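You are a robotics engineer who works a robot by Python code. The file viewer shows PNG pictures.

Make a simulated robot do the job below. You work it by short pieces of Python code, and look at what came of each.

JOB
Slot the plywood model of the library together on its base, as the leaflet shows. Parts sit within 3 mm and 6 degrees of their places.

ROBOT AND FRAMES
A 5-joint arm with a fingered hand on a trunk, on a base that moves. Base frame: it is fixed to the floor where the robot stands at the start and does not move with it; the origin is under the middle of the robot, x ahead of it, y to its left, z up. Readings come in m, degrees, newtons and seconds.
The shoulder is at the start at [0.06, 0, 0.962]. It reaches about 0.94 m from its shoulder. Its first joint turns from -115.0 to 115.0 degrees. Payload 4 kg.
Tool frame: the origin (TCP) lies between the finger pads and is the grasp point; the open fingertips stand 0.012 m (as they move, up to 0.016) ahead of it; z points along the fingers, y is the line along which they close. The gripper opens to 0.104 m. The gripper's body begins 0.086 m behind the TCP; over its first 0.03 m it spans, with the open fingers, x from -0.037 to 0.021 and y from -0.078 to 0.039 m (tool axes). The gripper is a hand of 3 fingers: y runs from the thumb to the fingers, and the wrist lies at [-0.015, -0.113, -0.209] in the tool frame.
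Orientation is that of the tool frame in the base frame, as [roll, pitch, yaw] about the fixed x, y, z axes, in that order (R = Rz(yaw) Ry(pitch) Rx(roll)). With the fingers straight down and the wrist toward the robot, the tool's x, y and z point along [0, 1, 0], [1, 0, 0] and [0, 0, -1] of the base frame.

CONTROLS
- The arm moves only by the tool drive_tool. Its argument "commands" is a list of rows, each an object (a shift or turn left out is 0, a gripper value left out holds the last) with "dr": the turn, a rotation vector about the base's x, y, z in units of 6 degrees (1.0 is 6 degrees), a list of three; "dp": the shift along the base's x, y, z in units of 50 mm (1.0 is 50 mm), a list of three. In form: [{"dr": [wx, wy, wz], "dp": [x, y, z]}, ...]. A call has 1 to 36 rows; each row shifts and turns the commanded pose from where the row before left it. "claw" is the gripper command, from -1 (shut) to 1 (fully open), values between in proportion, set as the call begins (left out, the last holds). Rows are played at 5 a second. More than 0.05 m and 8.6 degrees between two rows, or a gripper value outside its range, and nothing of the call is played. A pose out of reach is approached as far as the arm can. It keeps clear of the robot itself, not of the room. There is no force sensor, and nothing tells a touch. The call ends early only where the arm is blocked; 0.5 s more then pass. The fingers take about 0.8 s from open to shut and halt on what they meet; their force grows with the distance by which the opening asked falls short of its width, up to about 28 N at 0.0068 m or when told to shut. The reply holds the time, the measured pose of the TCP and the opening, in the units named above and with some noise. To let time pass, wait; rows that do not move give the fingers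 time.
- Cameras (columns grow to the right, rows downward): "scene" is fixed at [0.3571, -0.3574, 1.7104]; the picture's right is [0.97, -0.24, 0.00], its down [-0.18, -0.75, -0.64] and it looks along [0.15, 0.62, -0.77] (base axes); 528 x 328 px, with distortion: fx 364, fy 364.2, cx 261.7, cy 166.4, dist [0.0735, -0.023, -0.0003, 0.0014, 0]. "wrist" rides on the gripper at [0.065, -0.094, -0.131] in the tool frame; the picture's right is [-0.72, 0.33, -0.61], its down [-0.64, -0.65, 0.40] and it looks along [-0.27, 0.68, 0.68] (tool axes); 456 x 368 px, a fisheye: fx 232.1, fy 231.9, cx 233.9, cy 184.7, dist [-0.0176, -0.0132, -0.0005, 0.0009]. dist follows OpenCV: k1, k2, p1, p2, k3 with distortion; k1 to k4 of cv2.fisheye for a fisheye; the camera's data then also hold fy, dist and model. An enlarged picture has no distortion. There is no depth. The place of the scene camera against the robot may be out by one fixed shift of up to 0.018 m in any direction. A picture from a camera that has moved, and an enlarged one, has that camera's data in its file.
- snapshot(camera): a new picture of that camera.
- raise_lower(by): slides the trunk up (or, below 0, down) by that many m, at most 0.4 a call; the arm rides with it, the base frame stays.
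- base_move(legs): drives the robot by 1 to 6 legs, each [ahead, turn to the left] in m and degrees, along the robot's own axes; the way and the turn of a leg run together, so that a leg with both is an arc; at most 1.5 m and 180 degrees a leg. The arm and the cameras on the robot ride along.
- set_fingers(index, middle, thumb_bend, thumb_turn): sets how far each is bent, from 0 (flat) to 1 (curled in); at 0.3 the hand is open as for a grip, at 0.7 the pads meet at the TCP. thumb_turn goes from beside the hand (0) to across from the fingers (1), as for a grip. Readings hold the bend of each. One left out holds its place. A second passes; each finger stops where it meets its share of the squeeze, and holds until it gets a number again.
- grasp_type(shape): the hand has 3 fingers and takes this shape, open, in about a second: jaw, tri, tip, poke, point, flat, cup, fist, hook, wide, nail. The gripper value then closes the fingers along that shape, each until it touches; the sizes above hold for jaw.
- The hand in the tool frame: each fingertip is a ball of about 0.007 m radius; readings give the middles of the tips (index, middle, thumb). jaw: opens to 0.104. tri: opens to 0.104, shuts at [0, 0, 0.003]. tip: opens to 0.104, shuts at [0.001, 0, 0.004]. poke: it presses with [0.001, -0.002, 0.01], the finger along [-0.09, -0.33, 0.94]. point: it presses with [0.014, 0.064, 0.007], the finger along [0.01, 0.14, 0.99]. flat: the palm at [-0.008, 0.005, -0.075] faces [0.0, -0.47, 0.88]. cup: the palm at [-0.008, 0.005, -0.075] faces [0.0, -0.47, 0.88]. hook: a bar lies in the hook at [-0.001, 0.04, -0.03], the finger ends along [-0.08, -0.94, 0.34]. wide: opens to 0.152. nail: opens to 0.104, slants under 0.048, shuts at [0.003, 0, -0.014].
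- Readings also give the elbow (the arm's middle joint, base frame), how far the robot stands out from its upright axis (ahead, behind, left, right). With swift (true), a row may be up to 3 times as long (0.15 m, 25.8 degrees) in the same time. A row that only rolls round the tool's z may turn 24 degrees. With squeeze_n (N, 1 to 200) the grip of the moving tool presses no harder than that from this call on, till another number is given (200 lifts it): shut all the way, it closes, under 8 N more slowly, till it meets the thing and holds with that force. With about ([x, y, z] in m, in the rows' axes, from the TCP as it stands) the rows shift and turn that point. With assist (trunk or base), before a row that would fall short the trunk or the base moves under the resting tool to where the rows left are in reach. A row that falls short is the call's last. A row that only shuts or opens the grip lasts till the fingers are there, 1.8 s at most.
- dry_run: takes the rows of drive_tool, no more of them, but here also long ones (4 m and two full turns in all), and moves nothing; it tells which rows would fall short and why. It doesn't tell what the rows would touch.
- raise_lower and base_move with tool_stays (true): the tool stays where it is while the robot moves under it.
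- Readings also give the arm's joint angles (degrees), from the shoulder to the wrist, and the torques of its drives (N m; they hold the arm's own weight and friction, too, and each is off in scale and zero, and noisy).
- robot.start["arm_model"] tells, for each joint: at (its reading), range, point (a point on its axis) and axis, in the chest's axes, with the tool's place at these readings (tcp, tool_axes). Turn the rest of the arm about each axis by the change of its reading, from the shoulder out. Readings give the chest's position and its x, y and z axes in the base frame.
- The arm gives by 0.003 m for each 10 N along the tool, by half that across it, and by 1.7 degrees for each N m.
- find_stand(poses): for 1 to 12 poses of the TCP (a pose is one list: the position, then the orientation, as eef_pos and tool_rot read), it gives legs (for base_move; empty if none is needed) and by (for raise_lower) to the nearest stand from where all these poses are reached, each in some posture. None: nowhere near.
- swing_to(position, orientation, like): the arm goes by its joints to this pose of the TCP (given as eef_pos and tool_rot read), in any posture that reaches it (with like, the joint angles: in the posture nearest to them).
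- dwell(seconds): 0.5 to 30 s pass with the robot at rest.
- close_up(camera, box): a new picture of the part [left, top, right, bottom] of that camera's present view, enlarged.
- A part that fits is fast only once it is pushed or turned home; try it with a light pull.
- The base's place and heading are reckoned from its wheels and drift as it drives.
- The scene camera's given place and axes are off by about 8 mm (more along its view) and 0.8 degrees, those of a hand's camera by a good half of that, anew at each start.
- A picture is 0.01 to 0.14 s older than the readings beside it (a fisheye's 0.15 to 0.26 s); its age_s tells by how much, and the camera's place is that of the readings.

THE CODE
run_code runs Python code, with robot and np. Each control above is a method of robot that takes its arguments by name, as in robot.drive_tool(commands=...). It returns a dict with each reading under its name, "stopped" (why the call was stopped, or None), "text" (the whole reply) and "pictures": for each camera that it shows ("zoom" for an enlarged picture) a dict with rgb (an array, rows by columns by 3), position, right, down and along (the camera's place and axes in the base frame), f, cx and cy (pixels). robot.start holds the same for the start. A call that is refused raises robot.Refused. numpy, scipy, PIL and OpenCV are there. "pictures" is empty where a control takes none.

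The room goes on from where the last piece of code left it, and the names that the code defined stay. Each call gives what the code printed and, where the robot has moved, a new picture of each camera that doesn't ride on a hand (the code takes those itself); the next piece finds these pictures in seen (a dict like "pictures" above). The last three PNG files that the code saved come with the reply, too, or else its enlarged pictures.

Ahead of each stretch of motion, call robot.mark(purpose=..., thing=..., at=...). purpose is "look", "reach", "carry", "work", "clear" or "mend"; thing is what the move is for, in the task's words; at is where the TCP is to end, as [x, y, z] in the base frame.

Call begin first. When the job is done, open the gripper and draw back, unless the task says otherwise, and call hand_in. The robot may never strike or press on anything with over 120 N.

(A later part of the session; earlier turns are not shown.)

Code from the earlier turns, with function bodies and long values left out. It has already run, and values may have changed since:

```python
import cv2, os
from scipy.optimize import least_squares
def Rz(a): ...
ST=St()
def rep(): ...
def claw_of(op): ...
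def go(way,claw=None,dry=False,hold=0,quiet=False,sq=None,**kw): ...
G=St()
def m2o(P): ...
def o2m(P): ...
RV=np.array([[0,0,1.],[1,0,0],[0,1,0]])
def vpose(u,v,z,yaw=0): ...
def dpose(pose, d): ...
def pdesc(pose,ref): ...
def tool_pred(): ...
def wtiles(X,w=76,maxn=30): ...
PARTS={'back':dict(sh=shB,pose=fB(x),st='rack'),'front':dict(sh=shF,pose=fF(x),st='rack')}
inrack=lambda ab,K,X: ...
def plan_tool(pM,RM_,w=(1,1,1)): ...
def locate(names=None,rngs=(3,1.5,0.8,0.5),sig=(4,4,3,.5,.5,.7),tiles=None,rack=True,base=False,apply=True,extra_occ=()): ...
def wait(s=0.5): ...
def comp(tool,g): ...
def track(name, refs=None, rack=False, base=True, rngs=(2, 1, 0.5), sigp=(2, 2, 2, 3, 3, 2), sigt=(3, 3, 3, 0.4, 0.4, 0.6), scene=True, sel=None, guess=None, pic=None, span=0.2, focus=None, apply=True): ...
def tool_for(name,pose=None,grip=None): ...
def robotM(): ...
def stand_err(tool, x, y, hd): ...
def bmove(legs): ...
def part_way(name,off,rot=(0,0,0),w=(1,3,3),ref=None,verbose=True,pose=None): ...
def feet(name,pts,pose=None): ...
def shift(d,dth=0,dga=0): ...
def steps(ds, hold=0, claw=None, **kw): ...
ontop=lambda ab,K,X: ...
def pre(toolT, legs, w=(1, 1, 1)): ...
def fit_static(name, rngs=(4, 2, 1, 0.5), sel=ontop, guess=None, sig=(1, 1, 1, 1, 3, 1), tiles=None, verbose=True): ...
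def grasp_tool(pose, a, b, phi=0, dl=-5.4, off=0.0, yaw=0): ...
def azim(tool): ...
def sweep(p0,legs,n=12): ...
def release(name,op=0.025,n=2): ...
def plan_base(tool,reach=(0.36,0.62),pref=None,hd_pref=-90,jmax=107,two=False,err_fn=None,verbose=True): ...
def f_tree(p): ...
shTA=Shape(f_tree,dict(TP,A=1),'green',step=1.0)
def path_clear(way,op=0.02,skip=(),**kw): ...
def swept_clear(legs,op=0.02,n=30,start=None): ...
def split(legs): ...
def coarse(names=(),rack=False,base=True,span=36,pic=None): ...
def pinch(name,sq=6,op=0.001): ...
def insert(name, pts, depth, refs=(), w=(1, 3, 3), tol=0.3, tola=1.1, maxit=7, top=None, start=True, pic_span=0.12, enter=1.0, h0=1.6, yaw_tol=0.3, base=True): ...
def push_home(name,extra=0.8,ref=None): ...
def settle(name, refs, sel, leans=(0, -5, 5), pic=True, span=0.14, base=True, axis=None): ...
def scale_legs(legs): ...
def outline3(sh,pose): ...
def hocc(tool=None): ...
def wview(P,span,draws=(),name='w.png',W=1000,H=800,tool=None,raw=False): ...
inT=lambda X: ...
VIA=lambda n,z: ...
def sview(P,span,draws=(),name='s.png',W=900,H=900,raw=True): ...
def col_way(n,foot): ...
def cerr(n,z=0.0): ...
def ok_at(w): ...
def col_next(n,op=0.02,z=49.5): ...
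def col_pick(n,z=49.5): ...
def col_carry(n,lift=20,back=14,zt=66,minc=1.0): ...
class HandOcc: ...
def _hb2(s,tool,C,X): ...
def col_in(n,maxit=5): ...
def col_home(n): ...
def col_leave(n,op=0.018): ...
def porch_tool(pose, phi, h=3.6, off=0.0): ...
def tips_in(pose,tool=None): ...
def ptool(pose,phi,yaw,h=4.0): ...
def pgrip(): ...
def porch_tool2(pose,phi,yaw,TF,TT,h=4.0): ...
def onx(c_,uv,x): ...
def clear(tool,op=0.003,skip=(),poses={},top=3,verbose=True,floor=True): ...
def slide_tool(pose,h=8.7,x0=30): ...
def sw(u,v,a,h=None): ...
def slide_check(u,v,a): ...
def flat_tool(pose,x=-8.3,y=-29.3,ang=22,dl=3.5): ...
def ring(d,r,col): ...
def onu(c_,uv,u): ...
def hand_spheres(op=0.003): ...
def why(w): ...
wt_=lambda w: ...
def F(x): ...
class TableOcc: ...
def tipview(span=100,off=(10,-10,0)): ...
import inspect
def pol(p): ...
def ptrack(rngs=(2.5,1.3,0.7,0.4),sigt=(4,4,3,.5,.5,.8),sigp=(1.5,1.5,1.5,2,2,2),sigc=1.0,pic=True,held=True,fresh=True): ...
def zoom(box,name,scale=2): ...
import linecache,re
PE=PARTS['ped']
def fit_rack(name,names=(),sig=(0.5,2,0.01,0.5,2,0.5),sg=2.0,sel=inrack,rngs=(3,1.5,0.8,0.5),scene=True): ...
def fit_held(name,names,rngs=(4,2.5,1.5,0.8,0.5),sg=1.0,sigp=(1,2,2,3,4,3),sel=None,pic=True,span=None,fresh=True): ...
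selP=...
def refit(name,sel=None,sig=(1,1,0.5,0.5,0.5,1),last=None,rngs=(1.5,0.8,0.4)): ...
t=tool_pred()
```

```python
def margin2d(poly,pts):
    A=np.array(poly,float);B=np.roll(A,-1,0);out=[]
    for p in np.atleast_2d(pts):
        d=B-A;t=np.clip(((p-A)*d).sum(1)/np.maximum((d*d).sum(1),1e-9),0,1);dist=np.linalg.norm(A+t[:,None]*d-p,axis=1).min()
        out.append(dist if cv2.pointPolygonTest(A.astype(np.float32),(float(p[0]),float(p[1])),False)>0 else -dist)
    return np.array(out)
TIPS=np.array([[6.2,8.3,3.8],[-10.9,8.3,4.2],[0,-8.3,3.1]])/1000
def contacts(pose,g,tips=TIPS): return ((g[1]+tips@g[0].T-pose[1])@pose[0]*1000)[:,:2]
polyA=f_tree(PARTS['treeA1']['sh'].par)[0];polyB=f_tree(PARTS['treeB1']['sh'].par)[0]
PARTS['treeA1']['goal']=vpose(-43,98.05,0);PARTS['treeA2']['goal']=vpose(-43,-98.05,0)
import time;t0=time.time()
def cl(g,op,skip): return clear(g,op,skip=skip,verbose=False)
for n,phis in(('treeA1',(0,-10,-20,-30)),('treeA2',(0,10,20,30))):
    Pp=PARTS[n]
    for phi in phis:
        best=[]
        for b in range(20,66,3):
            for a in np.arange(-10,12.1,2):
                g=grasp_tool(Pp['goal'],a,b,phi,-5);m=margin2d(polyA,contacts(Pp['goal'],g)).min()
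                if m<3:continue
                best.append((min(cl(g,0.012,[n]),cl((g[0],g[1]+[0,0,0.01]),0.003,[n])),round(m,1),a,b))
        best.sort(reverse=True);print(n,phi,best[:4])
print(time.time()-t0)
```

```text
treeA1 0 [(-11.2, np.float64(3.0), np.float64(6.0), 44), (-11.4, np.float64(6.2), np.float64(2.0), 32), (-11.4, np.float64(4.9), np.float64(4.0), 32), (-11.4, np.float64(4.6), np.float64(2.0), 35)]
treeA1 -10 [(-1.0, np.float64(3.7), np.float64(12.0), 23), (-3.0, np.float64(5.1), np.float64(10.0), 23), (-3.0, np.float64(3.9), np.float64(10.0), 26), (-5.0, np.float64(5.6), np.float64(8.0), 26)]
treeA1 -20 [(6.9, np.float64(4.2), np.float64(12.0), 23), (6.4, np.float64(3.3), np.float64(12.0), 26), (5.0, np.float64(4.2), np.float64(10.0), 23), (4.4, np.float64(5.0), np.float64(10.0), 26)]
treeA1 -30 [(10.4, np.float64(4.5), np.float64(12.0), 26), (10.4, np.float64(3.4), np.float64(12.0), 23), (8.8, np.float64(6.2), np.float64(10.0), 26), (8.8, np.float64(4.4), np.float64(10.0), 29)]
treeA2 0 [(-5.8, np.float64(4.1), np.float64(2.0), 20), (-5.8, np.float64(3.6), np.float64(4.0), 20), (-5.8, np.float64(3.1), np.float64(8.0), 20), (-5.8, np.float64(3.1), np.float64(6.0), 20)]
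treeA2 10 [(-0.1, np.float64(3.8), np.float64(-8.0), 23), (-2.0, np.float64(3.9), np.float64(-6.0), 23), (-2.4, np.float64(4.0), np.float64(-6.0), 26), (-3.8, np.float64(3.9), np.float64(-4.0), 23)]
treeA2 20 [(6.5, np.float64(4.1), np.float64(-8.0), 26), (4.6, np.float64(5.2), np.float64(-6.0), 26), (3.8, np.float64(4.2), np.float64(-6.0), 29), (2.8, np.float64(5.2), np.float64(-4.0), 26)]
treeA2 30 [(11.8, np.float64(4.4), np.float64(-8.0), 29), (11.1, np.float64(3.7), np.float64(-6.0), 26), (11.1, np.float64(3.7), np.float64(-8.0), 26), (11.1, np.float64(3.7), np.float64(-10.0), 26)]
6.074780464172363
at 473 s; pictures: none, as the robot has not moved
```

```python
PARTS['treeB1']['goal']=vpose(-43,98.05,0,-90);PARTS['treeB2']['goal']=vpose(-43,-98.05,0,-90)
sv={n:PARTS[n]['pose'] for n in('treeA1','treeA2')}
for n in sv:PARTS[n]['pose']=PARTS[n]['goal']
t0=time.time()
try:
  for n in('treeB1','treeB2'):
    Pp=PARTS[n]
    for phi in (20,32,45,55,65):
        best=[]
        for b in np.arange(20,72,1.5):
            for a in np.arange(-18,6.1,1.5):
                g=grasp_tool(Pp['goal'],a,b,phi,-5);m=margin2d(polyB,contacts(Pp['goal'],g)).min()
                if m<2.2:continue
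                cp=cl(grasp_tool(Pp['pose'],a,b,phi,-5),0.019,[n])
                if cp<2:continue
                for h in (0,4,8,12,16,20,24,28):
                    c_=cl((g[0],g[1]+[0,0,h/1000]),0.010,[n])
                    if c_>1.2:best.append((h,-round(m,1),c_,cp,float(a),float(b)));break
        best.sort();print(n,phi,best[:4])
finally:
  for n in sv:PARTS[n]['pose']=sv[n]
print(time.time()-t0)
```

```text
treeB1 20 [(20, np.float64(-3.1), 2.5, 38.0, 0.0, 65.0), (20, np.float64(-3.0), 1.4, 36.5, 0.0, 63.5), (20, np.float64(-2.9), 1.4, 36.5, -1.5, 63.5), (20, np.float64(-2.5), 3.6, 39.5, 0.0, 66.5)]
treeB1 32 [(16, np.float64(-2.6), 2.1, 39.2, -1.5, 68.0), (20, np.float64(-3.3), 3.8, 37.7, -1.5, 66.5), (20, np.float64(-2.8), 1.7, 34.7, 0.0, 63.5), (20, np.float64(-2.8), 2.8, 36.2, -1.5, 65.0)]
treeB1 45 [(16, np.float64(-3.5), 2.2, 37.7, -3.0, 68.0), (16, np.float64(-3.2), 1.5, 36.2, -3.0, 66.5), (16, np.float64(-3.1), 2.5, 37.7, -4.5, 68.0), (16, np.float64(-2.7), 1.5, 36.2, -4.5, 66.5)]
treeB1 55 [(16, np.float64(-2.8), 1.4, 35.3, -4.5, 66.5), (16, np.float64(-2.4), 1.8, 36.8, -4.5, 68.0), (16, np.float64(-2.4), 3.0, 36.8, -6.0, 68.0), (16, np.float64(-2.4), 3.3, 36.8, -7.5, 68.0)]
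treeB1 65 [(20, np.float64(-2.9), 1.3, 31.7, -6.0, 63.5), (20, np.float64(-2.9), 2.1, 34.7, -6.0, 66.5), (20, np.float64(-2.5), 1.7, 33.2, -6.0, 65.0), (20, np.float64(-2.3), 2.1, 30.2, -7.5, 62.0)]
treeB2 20 [(20, np.float64(-3.1), 2.5, 26.8, 0.0, 65.0), (20, np.float64(-3.0), 1.4, 25.9, 0.0, 63.5), (20, np.float64(-2.9), 1.4, 25.8, -1.5, 63.5), (20, np.float64(-2.5), 3.6, 27.8, 0.0, 66.5)]
treeB2 32 [(16, np.float64(-2.6), 2.1, 29.1, -1.5, 68.0), (20, np.float64(-3.3), 3.8, 28.0, -1.5, 66.5), (20, np.float64(-2.8), 1.7, 26.2, 0.0, 63.5), (20, np.float64(-2.8), 2.8, 27.1, -1.5, 65.0)]
treeB2 45 [(16, np.float64(-3.5), 2.2, 29.5, -3.0, 68.0), (16, np.float64(-3.2), 1.5, 28.5, -3.0, 66.5), (16, np.float64(-3.1), 2.5, 29.5, -4.5, 68.0), (16, np.float64(-2.7), 1.5, 28.5, -4.5, 66.5)]
treeB2 55 [(16, np.float64(-2.8), 1.4, 28.8, -4.5, 66.5), (16, np.float64(-2.4), 1.8, 29.9, -4.5, 68.0), (16, np.float64(-2.4), 3.0, 30.0, -6.0, 68.0), (16, np.float64(-2.4), 3.3, 30.1, -7.5, 68.0)]
treeB2 65 [(20, np.float64(-2.9), 1.3, 25.8, -6.0, 63.5), (20, np.float64(-2.9), 2.1, 28.2, -6.0, 66.5), (20, np.float64(-2.5), 1.7, 27.0, -6.0, 65.0), (20, np.float64(-2.3), 2.1, 24.6, -7.5, 62.0)]
117.80477714538574
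at 473 s; pictures: none, as the robot has not moved
```

```python
TA=PARTS['treeA1']
fit_static('treeA1',sel=inrack,rngs=(2,1,0.5))
phi=least_squares(lambda f:stand_err(grasp_tool(TA['pose'],11,25,f[0],-5),*robotM())[0],[-22.]).x[0];print(phi,stand_err(grasp_tool(TA['pose'],11,25,phi,-5),*robotM()))
for a,b in((11,25),(10,26),(9,26),(10,27)):
    g=grasp_tool(TA['pose'],a,b,phi,-5);gg=grasp_tool(TA['goal'],a,b,phi,-5)
    print(a,b,margin2d(polyA,contacts(TA['pose'],g)).round(1),contacts(TA['pose'],g).round(1).tolist());clear(g,0.017);clear(gg,0.012,skip=['treeA1'])
```

```text
treeA1:233/0.10
treeA1 moved [ 0.14  0.13  0.16 -0.05 -0.15 -0.04] sd [0.3  0.6  0.79 0.39 0.23 0.3 ]
-21.179832275232755 (np.float64(1.4210854715202004e-14), np.float64(0.5316106700964913), np.float64(-65.71867277116411))
11 25 [ 4.8 10.1  8. ] [[15.7, 19.9], [-0.4, 25.7], [9.6, 21.4]]
  clearance [(7.0, 'rack', 'index0'), (7.2, 'treeA1', 'thumb0'), (11.3, 'fence1', 'thumb0')]
  clearance [(8.0, 'front', 'middle1'), (8.4, 'roof', 'middle2'), (13.3, 'base', 'thumb0')]
10 26 [5.1 9.1 9.2] [[14.7, 20.9], [-1.4, 26.7], [8.6, 22.4]]
  clearance [(7.2, 'treeA1', 'thumb0'), (8.0, 'rack', 'index0'), (12.0, 'fence1', 'thumb0')]
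  clearance [(7.1, 'front', 'middle1'), (7.2, 'roof', 'middle2'), (14.3, 'base', 'thumb0')]
9 26 [6.  9.2 9.6] [[13.7, 20.9], [-2.4, 26.7], [7.6, 22.4]]
  clearance [(7.2, 'treeA1', 'thumb0'), (8.0, 'rack', 'index0'), (12.2, 'fence1', 'thumb0')]
  clearance [(6.2, 'roof', 'middle2'), (6.3, 'front', 'middle1'), (14.3, 'base', 'thumb0')]
10 27 [4.6 8.1 9. ] [[14.7, 21.9], [-1.4, 27.7], [8.6, 23.4]]
  clearance [(7.2, 'treeA1', 'thumb0'), (9.0, 'rack', 'index0'), (12.5, 'fence1', 'thumb0')]
  clearance [(7.0, 'roof', 'middle2'), (7.1, 'front', 'middle1'), (15.3, 'base', 'thumb0')]
at 473 s; pictures: 3841_zoom.png
```

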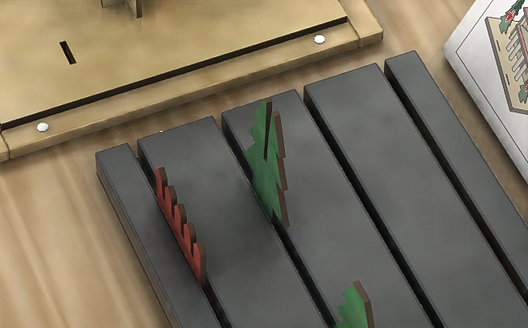

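```python
TA['phi']=phi;gA=grasp_tool(TA['pose'],10,26,phi,-5)
wh=plan_tool(gA[1]+[0.002,0,0.074],gA[0])[0];way=[shift([-6,-50,2],0,0.3*(wh[2]-ST.ga)),wh]
robot.mark(purpose='reach',thing='tree with tab',at=list(map(float,m2o(gA[1]))))
if path_clear(way,0.019,blend=0.03)>8:
    go(way,blend=0.03,claw=claw_of(0.021),sq=6);wait()
    tool=locate(['treeB1','treeA2','treeB2','fence1','roof'],rngs=(4,2.5,1.5,0.8,0.5),rack=True,base=True,extra_occ=hocc())
    fit_rack('treeA1',sig=(0.5,1,0.3,0.5,2,0.5))
    c=wview((10,-230,40),150,draws=['treeA1','fence1'],name='w.png',W=900,H=700)
```

```text
arm path hand clearance (20.2, [14.0, -220.0, 100.0]) part None largest u 14
t 475.4 p [0.5158 0.2181 0.9721] dp(mm) [ 2.46 -1.39 -4.14] dR [-0.12  0.49  0.2 ] open 0.0213 J [-65.8, 27.8, 81.0, 27.0, -31.4] tq [0.59, -20.13, -8.54, -0.72, -0.13] chest [-0.1315, 0.4904, 0.9639]
treeB1:199/0.21 treeA2:257/0.18 treeB2:179/0.21 fence1:196/0.24 roof:226/0.18 rack:609/0.77 base:63/0.19
tool moved vs prediction [-0.68 -1.02 -0.19 -0.24 -0.31 -0.29] sd [0.03 0.02 0.03 0.01 0.02 0.01] 
 tool in M [  13.12 -220.96   99.85] rot [-21.45  -2.87   1.01]
w:259/0.17 s:252/0.17
treeA1 moved [-0.18 -0.12 -0.03  0.07  0.09  0.19] {} [0.06 0.08 0.06 0.09 0.07 0.09] at [  10.55 -230.08    0.04    0.      2.44    0.19]
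at 476 s; pictures: scene, w.png
```

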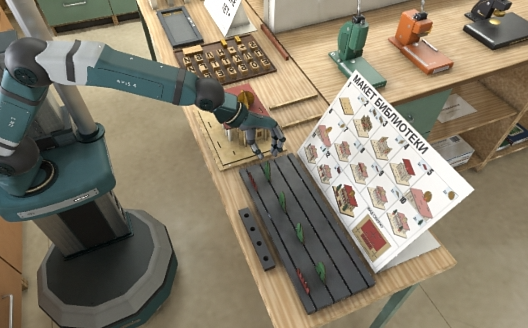

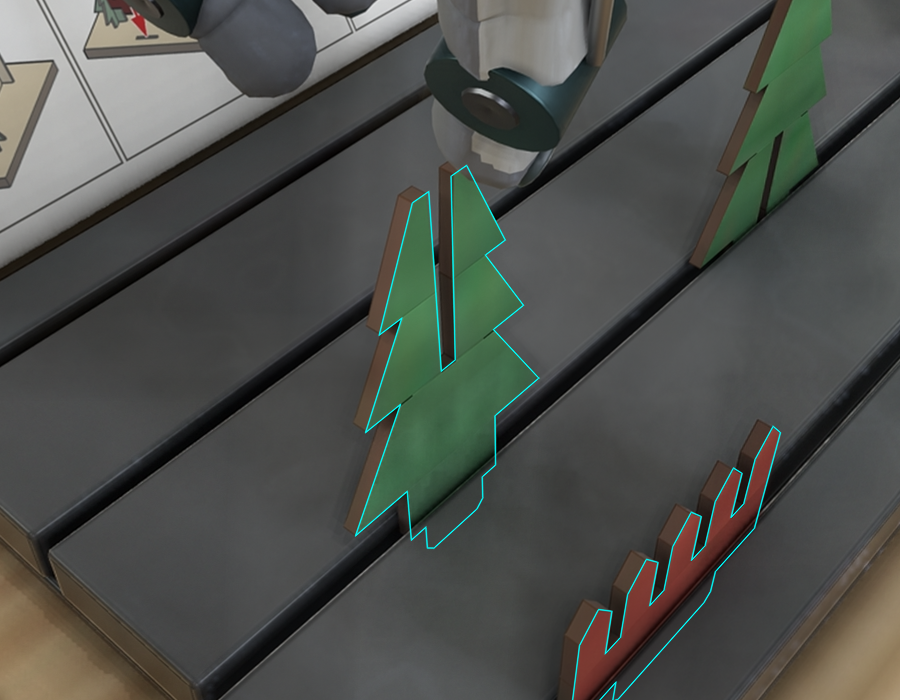

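```python
gA=grasp_tool(TA['pose'],10,26,phi,-5,off=-0.5)
w2_,e=plan_tool(gA[1],gA[0],(1,2,3));print(e)
way=[(w2_[0]+Rz(G.a)@[0.002,0,0.05],w2_[1],w2_[2]),w2_]
if path_clear(way,0.020,blend=0.01)>3:
    go(way,v=0.022,blend=0.01,quiet=True);wait()
    tool=locate(['treeA1','treeB1','treeA2','fence1'],extra_occ=hocc());print((tool[1]-gA[1])*1000,tips_in(TA['pose']))
```

```text
[-0.5337  0.0566 -0.0581]
   arm path hand clearance (8.0, [11.0, -220.0, 26.0]) part None largest u 13
treeA1:53/0.14 treeB1:199/0.22 treeA2:263/0.14 fence1:196/0.15 rack:591/1.10
tool moved vs prediction [-0.26  0.84  0.53  0.3   0.17 -0.16] sd [0.03 0.05 0.05 0.02 0.04 0.01] 
 tool in M [  10.86 -219.25   26.58] rot [-21.36  -2.29   1.39]
[-0.2588  0.8374  0.5335] [[ 15.7  21.6  17.3]
 [ -0.7  27.9  16.5]
 [  9.5  22.5 -18. ]]
at 478 s; pictures: scene, 3895_zoom.png, 3896_zoom.png, 3897_zoom.png
```

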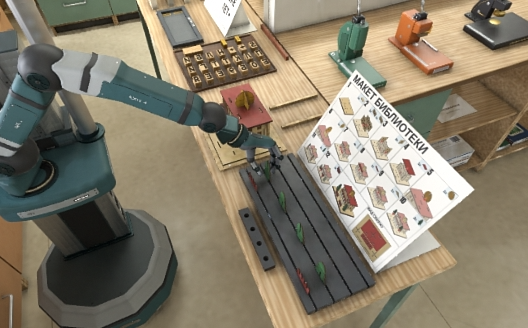

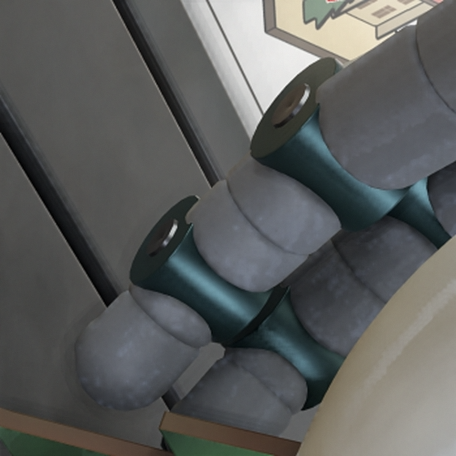

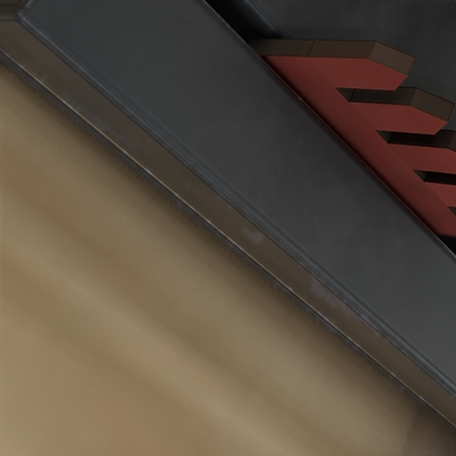

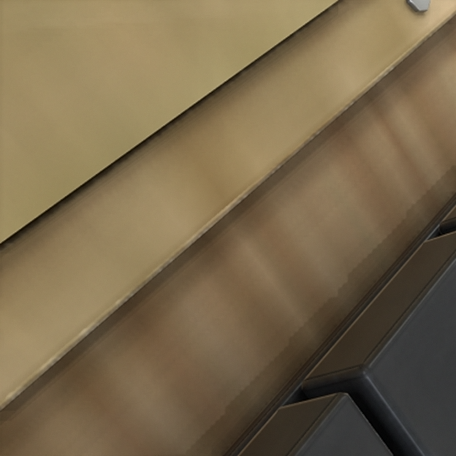

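```python
pinch('treeA1',sq=6)
robot.mark(purpose='carry',thing='tree with tab',at=list(map(float,m2o(tool_for('treeA1')[1]))))
steps([[0.1,0,3],[0.3,0,9],[0.6,0,18],[0,0,31],[-3,0,46],[-9,0,58],[-14,0,63]]);rep()
wait()
tool=locate(['treeB1','treeA2','treeB2','fence1','roof'],base=True,extra_occ=[(TA['sh'],comp(tool_pred(),TA['grip']))]+hocc())
fit_held('treeA1',['bt','tw','c2','tr'],rngs=(3,2,1.2,0.7,0.4))
```

```text
pinched 0.0 [0.7, 0.7, 0.69, 1.0] [[0.0058, 0.0044, 0.0044], [-0.0113, 0.006, 0.0041], [0.0006, -0.0092, 0.0034]]
t 481.2 p [0.5001 0.2183 0.9617] dp(mm) [ 2.78 -0.64 -3.73] dR [-0.2   0.48  0.46] open 0.0 J [-65.3, 25.7, 85.9, 24.6, -32.1] tq [0.38, -18.93, -8.89, -0.57, -0.14] chest [-0.1317, 0.4904, 0.9639]
treeB1:200/0.24 treeA2:262/0.21 treeB2:181/0.21 fence1:196/0.39 roof:219/0.18 rack:601/0.87 base:102/0.39
tool moved vs prediction [-0.11 -0.44 -1.03 -0.33  0.01  0.27] sd [0.03 0.02 0.03 0.01 0.02 0.01] 
 tool in M [  -3.25 -219.69   88.55] rot [-21.69  -2.24   1.2 ]
w:77/0.07 s:265/0.21
treeA1 moved [-0.64 -0.67  0.05 -0.17  0.32  1.55] {'bt': 8.08, 'tw': 7.96, 'c2': 1.76, 'tr': 11.96} [0.1  0.11 0.16 0.22 0.16 0.2  0.14 0.08 0.22 0.08]
grip: rot about pinch,side,along [0.05 4.43 1.68] TCP in part [11.49 26.51 -0.12] 0.0 [0.7, 0.7, 0.69, 1.0] [[0.0058, 0.0044, 0.0044], [-0.0113, 0.006, 0.0041], [0.0006, -0.0092, 0.0034]]
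at 482 s; pictures: scene, t.png
```

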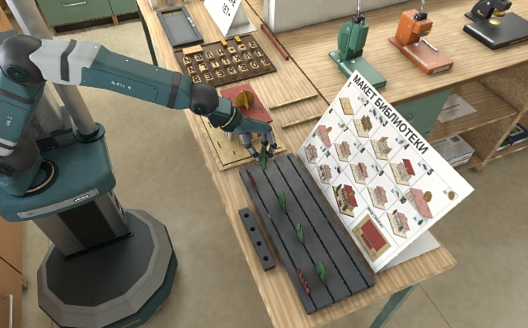

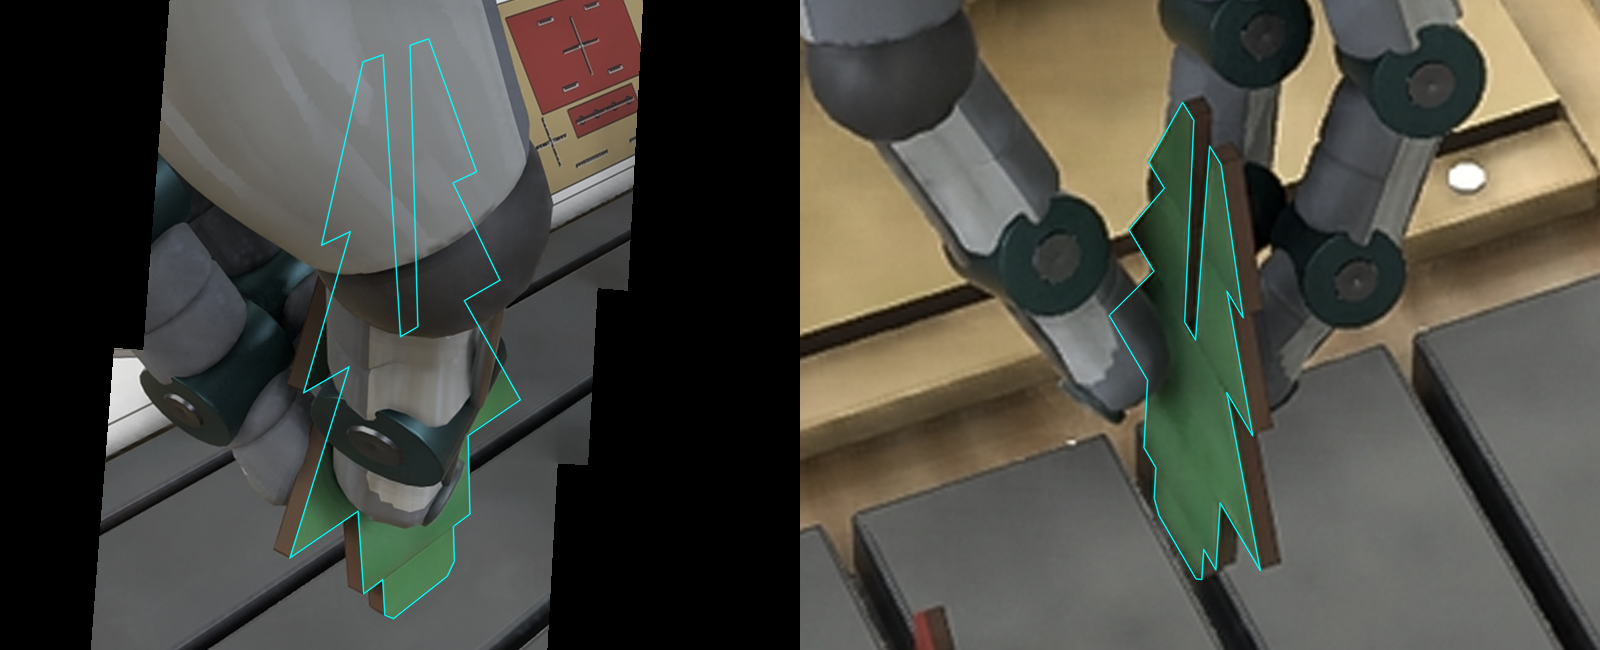

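```python
TA['ref']=(0,-8,0)
T_=tool_for('treeA1');print(azim(T_));clear(T_,0.003,skip=['treeA1']);clear(T_,0.012,skip=['treeA1'])
legs=plan_base(T_,reach=(0.36,0.55),jmax=99)
hov=tool_for('treeA1',dpose(TA['goal'],[-72,4,45,0,0,0]));w_=pre(hov,legs)
c1=path_clear([w_],0.003);c2=swept_clear(legs,0.003,start=w_)
if min(c1,c2)>14:
    go([w_],v=0.035,quiet=True);bmove(split(scale_legs(legs)))
    tool=coarse(['roof','porch'],span=21)
    fit_held('treeA1',[],rngs=(3,2,1.2,0.7,0.4),sigp=(1,1,1,2,3,3))
    print('stand',stand_err(tool_for('treeA1'),*robotM()));part_way('treeA1',[0,0,10])
```

```text
(np.float64(-23.587707187887705), np.float64(46.20139541208952))
  clearance [(7.4, 'roof', 'middle2'), (9.0, 'front', 'middle1'), (14.5, 'base', 'index0')]
  clearance [(7.5, 'roof', 'middle2'), (7.7, 'front', 'middle1'), (14.7, 'base', 'thumb0')]
legs [[-0.313, -0.805]] cost 0.01 from [ -0.607   0.104 -88.427] to [ -0.613   0.417 -89.232] err,reach,J1 [ -0.      0.476 -66.1  ] margins leg/table/back [0.535, 0.264, 0.047]
   arm path hand clearance (38.2, [-49.0, -208.0, 81.0]) part (16.0, 'fence1', [-38.0, -210.0, 83.0]) largest u -7
   drive hand clearance (28.5, [-110.0, -50.0, 72.0]) part (58.1, 'porch', [-109.0, -70.0, 72.0]) largest u -105
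base planned [ -0.6132   0.4127 -89.2324] reckoned [ -0.6104   0.4236 -89.4183]
t 486.2 p [0.3597 0.546  0.9453] dp(mm) [ 0.5  -0.24 -3.09] dR [0.01 0.8  0.45] open 0.0001 J [-63.7, 9.7, 112.2, 12.2, -31.5] tq [0.05, -14.26, -8.12, -0.7, -0.09] chest [-0.1621, 0.8085, 0.9644]
coarse shift [-1.5  4.5  0. ] peak 3605 next 1839
roof:105/0.41 porch:53/0.11 base:446/0.08
tool moved vs prediction [-0.36  0.48  0.74  0.24  0.09  0.13] sd [0.06 0.06 0.09 0.02 0.03 0.02] 
 tool in M [-115.02  123.11   72.25] rot [-22.2   -3.84  -1.94]
w:78/0.07 s:211/0.20
treeA1 moved [-0.35  0.06  0.43  0.42  2.84  1.68] {} [0.09 0.11 0.12 0.17 0.13 0.18]
grip: rot about pinch,side,along [0.46 6.45 4.3 ] TCP in part [11.43 26.11  0.26] 0.0001 [0.7, 0.7, 0.68, 1.0] [[0.0054, 0.0039, 0.0043], [-0.0113, 0.006, 0.0041], [0.0009, -0.01, 0.0023]]
stand (np.float64(-0.3186730410743053), np.float64(0.47088075184366807), np.float64(-65.32878318588195))
plan: off [0, 0, 10] orientation left over [ 0.23 -0.01  0.03] th,ga 130.57 -28.17
at 486 s; pictures: scene, t.png
```

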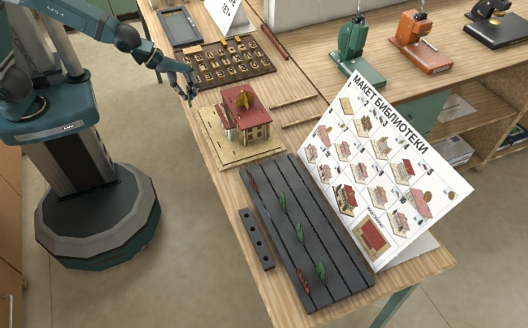

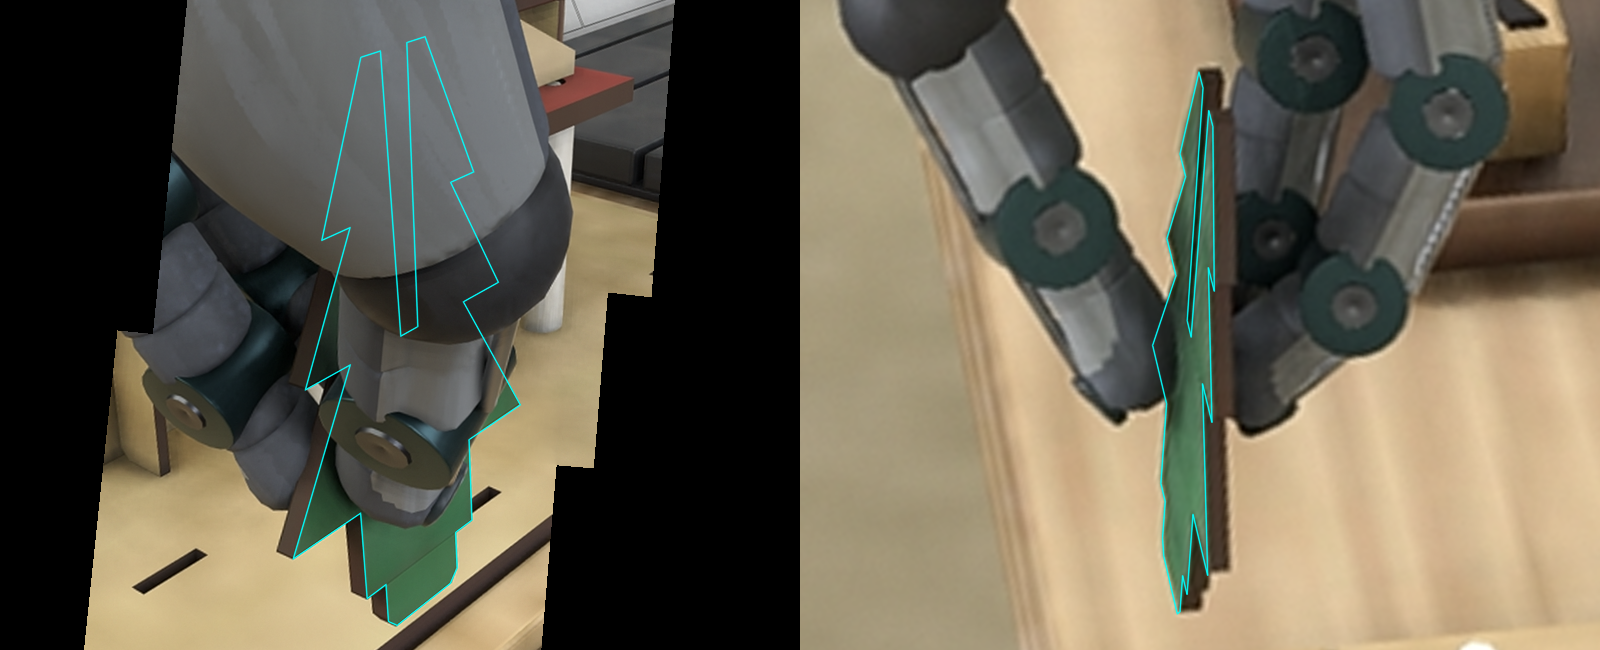

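```python
way=[part_way('treeA1',[-22,7,19],verbose=False),part_way('treeA1',[-3,1,13],verbose=False),part_way('treeA1',[0,0,8+2.6])]
ptsT=[(-6.2,-8,0),(6.2,-8,0)]
if path_clear(way,0.003,blend=0.008)>2.5:
    go(way,v=0.022,blend=0.008,quiet=True);wait()
    track('treeA1',refs=['porch','roof'],sel=lambda ab,K,X:(X[:,2]>0.0012)&((ab[:,1]<15)|(ab[:,1]>80)),rngs=(2.5,1.3,0.7,0.4),pic=True,span=0.09,focus=TA['goal'][1]+[0,0,0.02]);feet('treeA1',ptsT)
```

```text
plan: off [0, 0, 10.6] orientation left over [ 0.23 -0.01  0.03] th,ga 130.57 -28.17
   arm path hand clearance (3.7, [-43.0, 109.0, 37.0]) part (23.6, 'porch', [-43.0, 109.0, 37.0]) largest u -43
w:81/0.13 s:44/0.18 porch:154/0.14 roof:25/0.78 base:179/0.18
tool vs pred [-1.96 -1.25 -0.43 -0.36  0.15  0.06]  part vs pred [ 0.29  0.25 -0.56  0.13 -0.78 -1.23] sd [0.17 0.16 0.14 0.21 0.22 0.18]
tool M [-44.72 108.1   36.32] rot [-21.74  -7.05  -2.94] | part [-1.62 -1.13  9.65  0.   -0.64 -1.15] (from goal)
  offsets from goal at [(-6.2, -8, 0), (6.2, -8, 0)] : [[-1.66, -1.13, 9.65], [-1.41, -1.13, 9.65]]
at 489 s; pictures: scene, t.png
```

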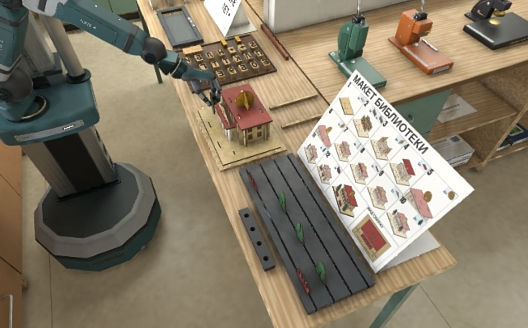

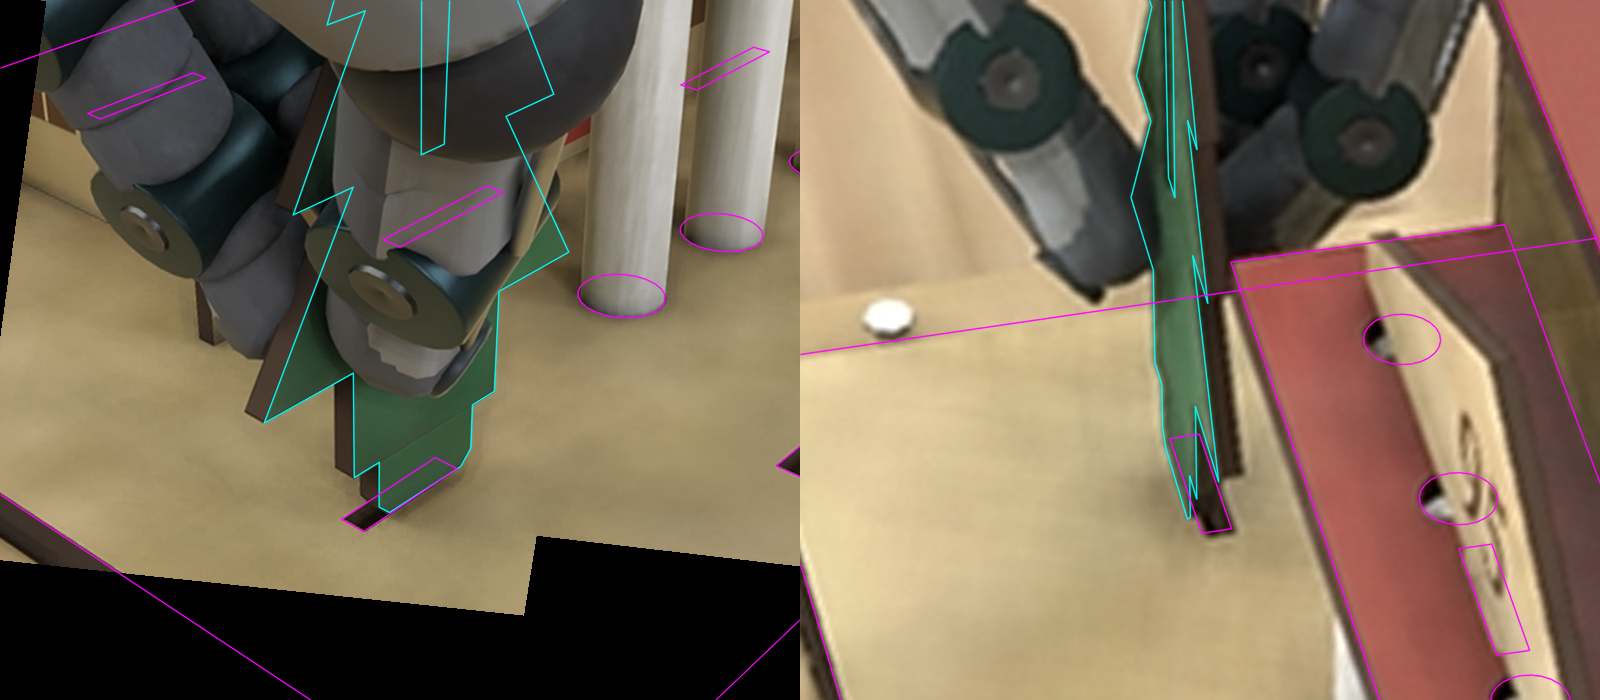

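```python
s_=inspect.getsource(track).replace("occ=occs([name]))","occ=occs([name])+hocc())").replace("oc=lambda n:(lambda x:occs([n,name])+[(P['sh'],pp(x))])","HO=hocc();oc=lambda n:(lambda x:occs([n,name])+[(P['sh'],pp(x))]+HO)")
linecache.cache['track2']=(len(s_),None,s_.splitlines(True),'track2');exec(compile(s_,'track2','exec'))
steps([[1.4,1.0,-0.5]])
ok=insert('treeA1',ptsT,8,refs=['porch'],start=False,maxit=4,tola=0.9,pic_span=0.07);print(ok)
```

```text
w:76/0.10 s:181/0.19 porch:141/0.09 base:192/0.15
tool vs pred [ 0.68  0.26  0.58  0.16 -0.22  0.01]  part vs pred [ 0.12 -0.23 -0.16  0.09 -0.09  0.01] sd [0.12 0.13 0.13 0.18 0.11 0.16]
tool M [-42.63 109.35  36.4 ] rot [-21.57  -7.29  -2.86] | part [ 0.76  0.01  9.52  0.25 -0.94 -0.99] (from goal)
>> it 0 across [0.78 1.  ] along 0.05 height [1.49 1.55]
w:64/0.09 s:159/0.18 porch:142/0.09 base:191/0.12
tool vs pred [-0.36  0.53  0.21 -0.   -0.    0.03]  part vs pred [-0.01  0.01  0.01 -0.02 -0.04 -0.03] sd [0.13 0.13 0.14 0.2  0.13 0.16]
tool M [-43.75 109.84  36.02] rot [-21.57  -7.29  -2.86] | part [-0.36  0.5   9.16  0.23 -0.98 -1.02] (from goal)
>> it 1 across [-0.33 -0.11] along 0.53 height [1.13 1.18]
w:51/0.09 s:156/0.21 porch:142/0.06 base:189/0.12
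tool vs pred [-0.26 -0.73 -1.06  0.01  0.    0.05]  part vs pred [ 0.09 -0.04 -0.13 -0.02 -0.85  0.45] sd [0.13 0.15 0.14 0.26 0.15 0.17]
tool M [-43.88 108.69  31.98] rot [-21.56  -7.29  -2.84] | part [ 0.09 -0.7   4.99  0.23 -1.83 -0.55] (from goal)
>> it 2 across [0.29 0.41] along -0.67 height [-3.03 -2.98]
True
at 492 s; pictures: scene, t.png
```

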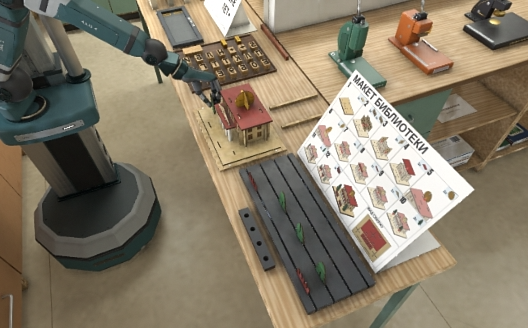

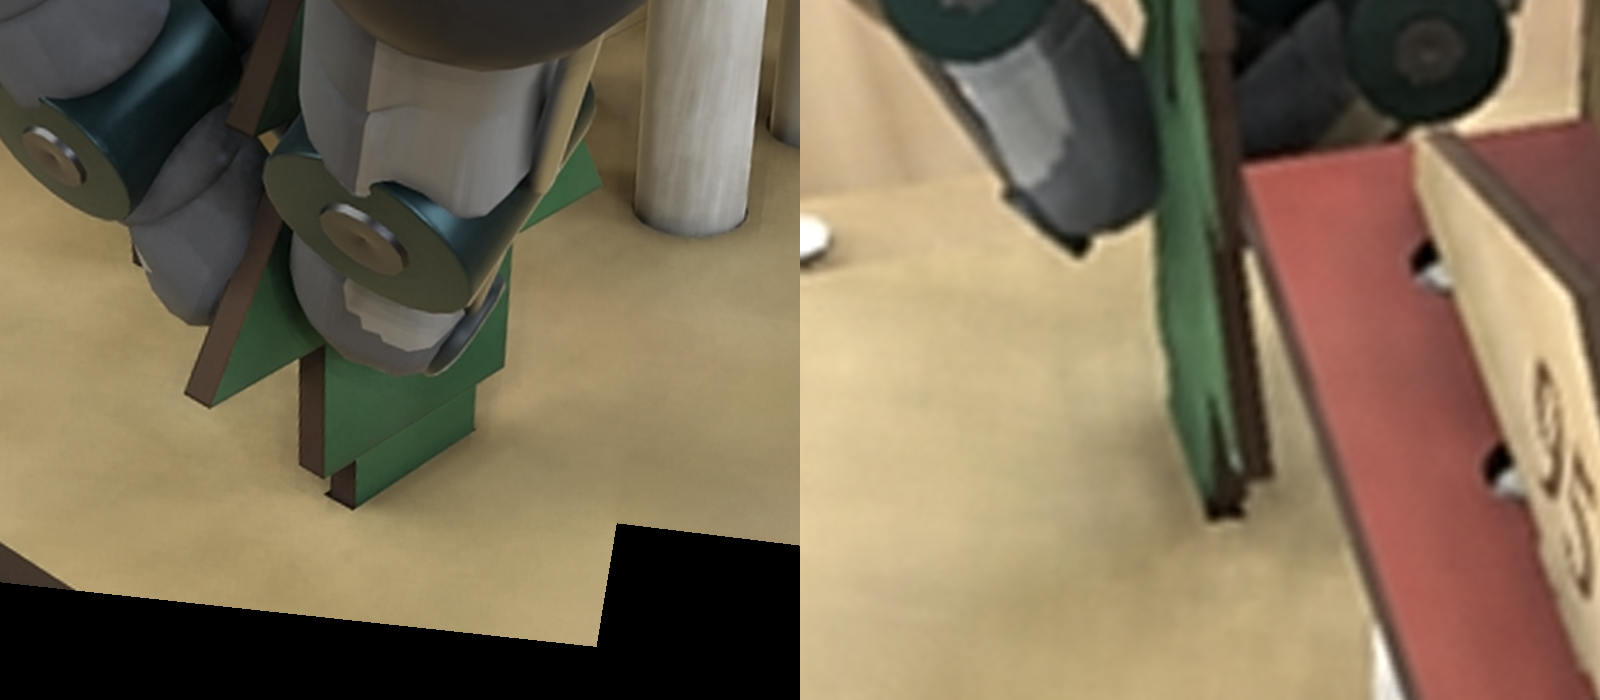

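```python
push_home('treeA1',extra=0.6)
wait();track('treeA1',refs=['porch'],sel=ontop,rngs=(2,1.3,0.7,0.4),pic='raw',span=0.08,focus=TA['goal'][1]+[0,0,0.02])
t=tool_pred()
for op in(0.003,0.012,0.016):clear(t,op,skip=['treeA1'])
```

```text
push [ 0.66  0.8  -5.62]
w:48/0.10 s:148/0.15 porch:143/0.05 base:187/0.09
tool vs pred [ 0.47  0.52  1.44  0.07 -0.12  0.01]  part vs pred [ 0.11 -0.03 -0.   -2.24  1.35 -0.55] sd [0.12 0.13 0.14 0.27 0.17 0.21]
tool M [-42.74 110.01  27.79] rot [-21.48  -7.43  -2.76] | part [ 0.67 -0.42  1.25 -1.95 -0.61 -0.96] (from goal)
  clearance [(6.6, 'roof', 'middle2'), (9.3, 'front', 'middle1'), (15.9, 'base', 'thumb0')]
  clearance [(6.5, 'roof', 'middle2'), (8.0, 'front', 'middle1'), (15.3, 'base', 'thumb0')]
  clearance [(6.5, 'roof', 'middle2'), (7.2, 'front', 'middle1'), (15.0, 'base', 'thumb0')]
at 494 s; pictures: scene, t.png
```

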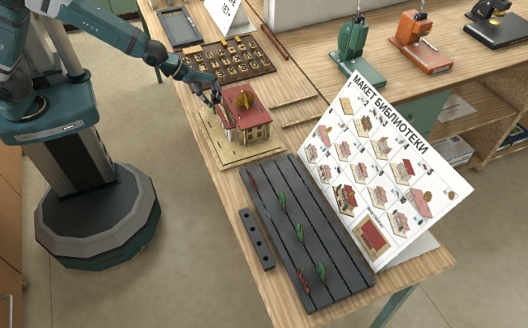

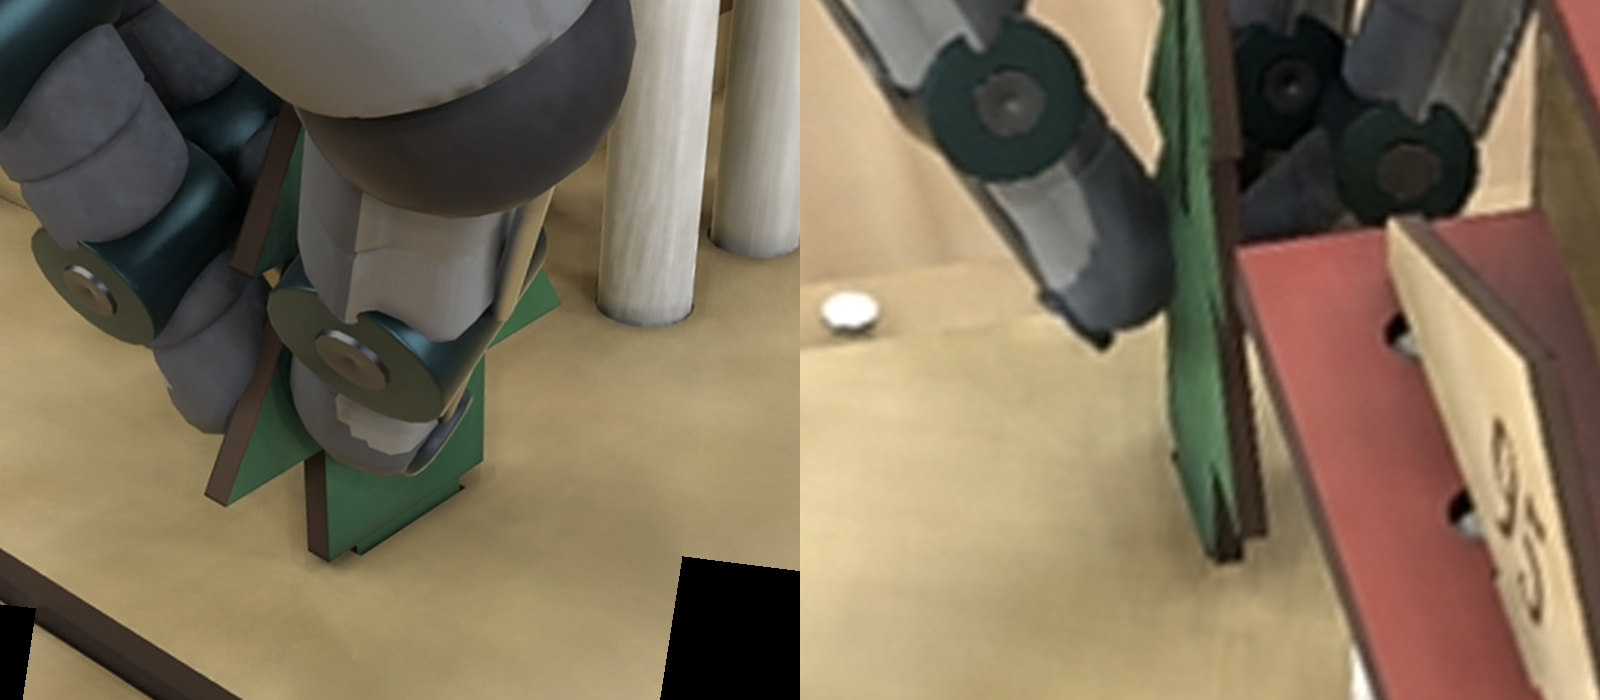

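```python
steps([[-0.4,-0.6,-1.5]])
release('tree with tab',op=0.016,n=2);TA['st']='placed';TA['pose']=TA['goal']
way=[shift([0,10,18]),shift([-2,34,44]),shift([-40,42,72])]
if path_clear(way,0.015,blend=0.012)>2:
    go(way,v=0.028,blend=0.012);wait()
    settle('treeA1',['porch','roof'],ontop,leans=(0,-3,3),pic=False)
    c=wview((-43,98,35),140,draws=['treeA1'],name='w.png',W=800,H=700)
```

```text
arm path hand clearance (5.3, [-43.0, 122.0, 47.0]) part None largest u -43
t 497.3 p [0.3927 0.5743 0.9723] dp(mm) [ 2.59 -3.67 -1.4 ] dR [-0.22  0.86  0.37] open 0.0162 J [-67.4, 9.9, 108.6, 12.8, -28.7] tq [-0.43, -13.79, -8.04, -0.72, -0.08] chest [-0.1622, 0.8084, 0.9644]
porch:147/0.18 roof:122/0.16 base:403/0.06
tool moved vs prediction [ 1.47 -0.34 -0.37 -0.05  0.28 -0.2 ] sd [0.13 0.09 0.12 0.04 0.04 0.03] 
 tool in M [-81.67 151.07  97.92] rot [-21.39  -7.51  -0.77]
treeA1 scores [159, 77, 159] from goal [ 0.32 -0.27 -0.32  0.01  0.08  0.92]
at 498 s; pictures: scene, w.png
```

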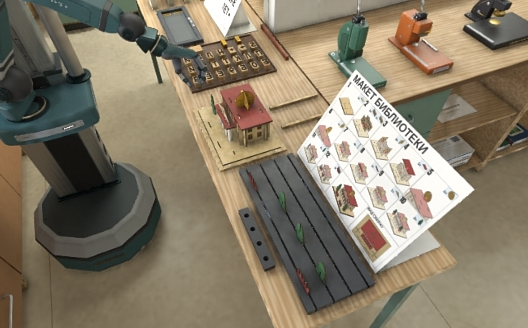

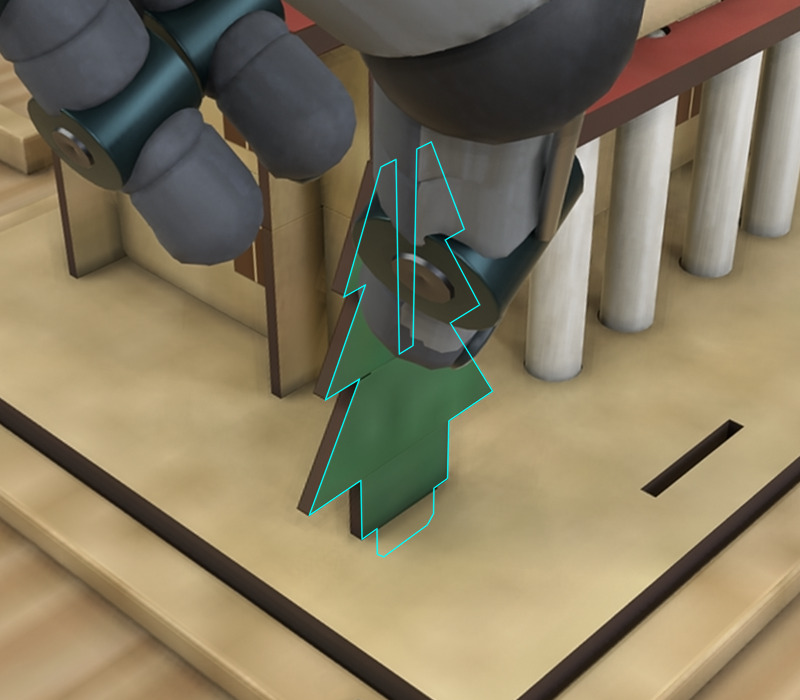

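```python
TA2=PARTS['treeA2'];fit_static('treeA2',sel=inrack,rngs=(2,1,0.5));print(pdesc(TA2['pose'],(RV,np.zeros(3))))
phi=23;TA2['phi']=phi
gA=grasp_tool(TA2['pose'],-7.5,26.5,phi,-5,off=-0.5);gg=grasp_tool(TA2['goal'],-7.5,26.5,phi,-5)
print(margin2d(polyA,contacts(TA2['pose'],gA)).round(1));clear(gA,0.02);clear(gg,0.012,skip=['treeA2']);clear((gg[0],gg[1]+[0,0,0.012]),0.003,skip=['treeA2'])
print(azim(gA),azim(gg))
legs=plan_base(gA,reach=(0.36,0.55),hd_pref=-75,jmax=98)
swept_clear(legs,0.016)
Ps=sweep(robotM(),legs);print(Ps[-1])
```

```text
treeA2:245/0.12
treeA2 moved [ 0.21  0.08  0.08  0.03 -0.12 -0.02] sd [0.29 0.44 0.86 0.2  0.14 0.23]
[  10.51 -440.08   -0.08   -0.07   -2.34    0.04]
[ 9.8  4.8 10.9]
  clearance [(7.7, 'rack', 'middle0'), (8.3, 'treeA2', 'middle0'), (25.6, 'apron', 'middle0')]
  clearance [(11.2, 'roof', 'index2'), (12.6, 'base', 'middle0'), (14.4, 'front', 'index1')]
  clearance [(7.3, 'roof', 'index1'), (16.3, 'front', 'index1'), (19.9, 'sideR', 'index0')]
(np.float64(22.617830264395714), np.float64(48.9630709892045)) (np.float64(23.45847524440079), np.float64(46.83761246978874))
legs [[0.567, 6.485], [0.491, 7.394]] cost 0.75 from [ -0.613   0.427 -89.339] to [ -0.482  -0.621 -75.459] err,reach,J1 [  0.      0.363 -98.   ] margins leg/table/back [0.04, 0.118, 0.048]
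   drive hand clearance (4.2, [-66.0, -18.0, 98.0]) part None largest u 100
[ -0.482   -0.6206 -75.4595]
at 498 s; pictures: 4026_zoom.png
```

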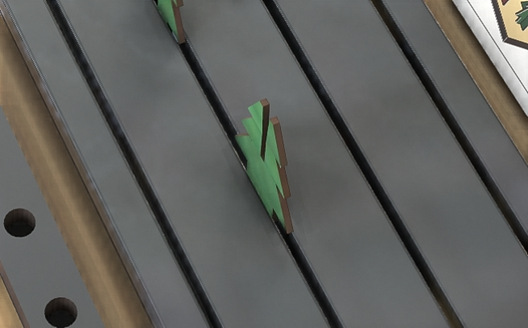

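```python
legs=plan_base(gA,reach=(0.395,0.55),hd_pref=-75,jmax=98)
hov=(gA[0],gA[1]+[-0.03,-0.005,0.135]);w_=pre(hov,legs);print(w_,o2m(w_[0]))
way=[w_]
c1=path_clear(way,0.016,polar=True);c2=swept_clear(legs,0.02,start=w_)
# alternative: keep the arm where it is, only higher and drawn in
w_b=shift([-35,0,35],0,28);c3=path_clear([w_b],0.016);c4=swept_clear(legs,0.02,start=w_b)
```

```text
legs [[0.705, 4.89], [0.362, 8.99]] cost 0.76 from [ -0.613   0.427 -89.339] to [ -0.512  -0.633 -75.46 ] err,reach,J1 [  0.      0.395 -98.001] margins leg/table/back [0.071, 0.147, 0.048]
(array([0.3508, 0.9088, 1.0372]), np.float64(130.25174286216856), np.float64(31.566952646238235)) [-0.0934  0.484   0.1614]
   arm path hand clearance (45.9, [-81.0, 155.0, 99.0]) part None largest u -61
   drive hand clearance (55.4, [-76.0, 0.0, 161.0]) part None largest u -21
   arm path hand clearance (44.1, [-83.0, 151.0, 99.0]) part None largest u -83
   drive hand clearance (56.3, [-108.0, -3.0, 133.0]) part None largest u 36
at 498 s; pictures: none, as the robot has not moved
```

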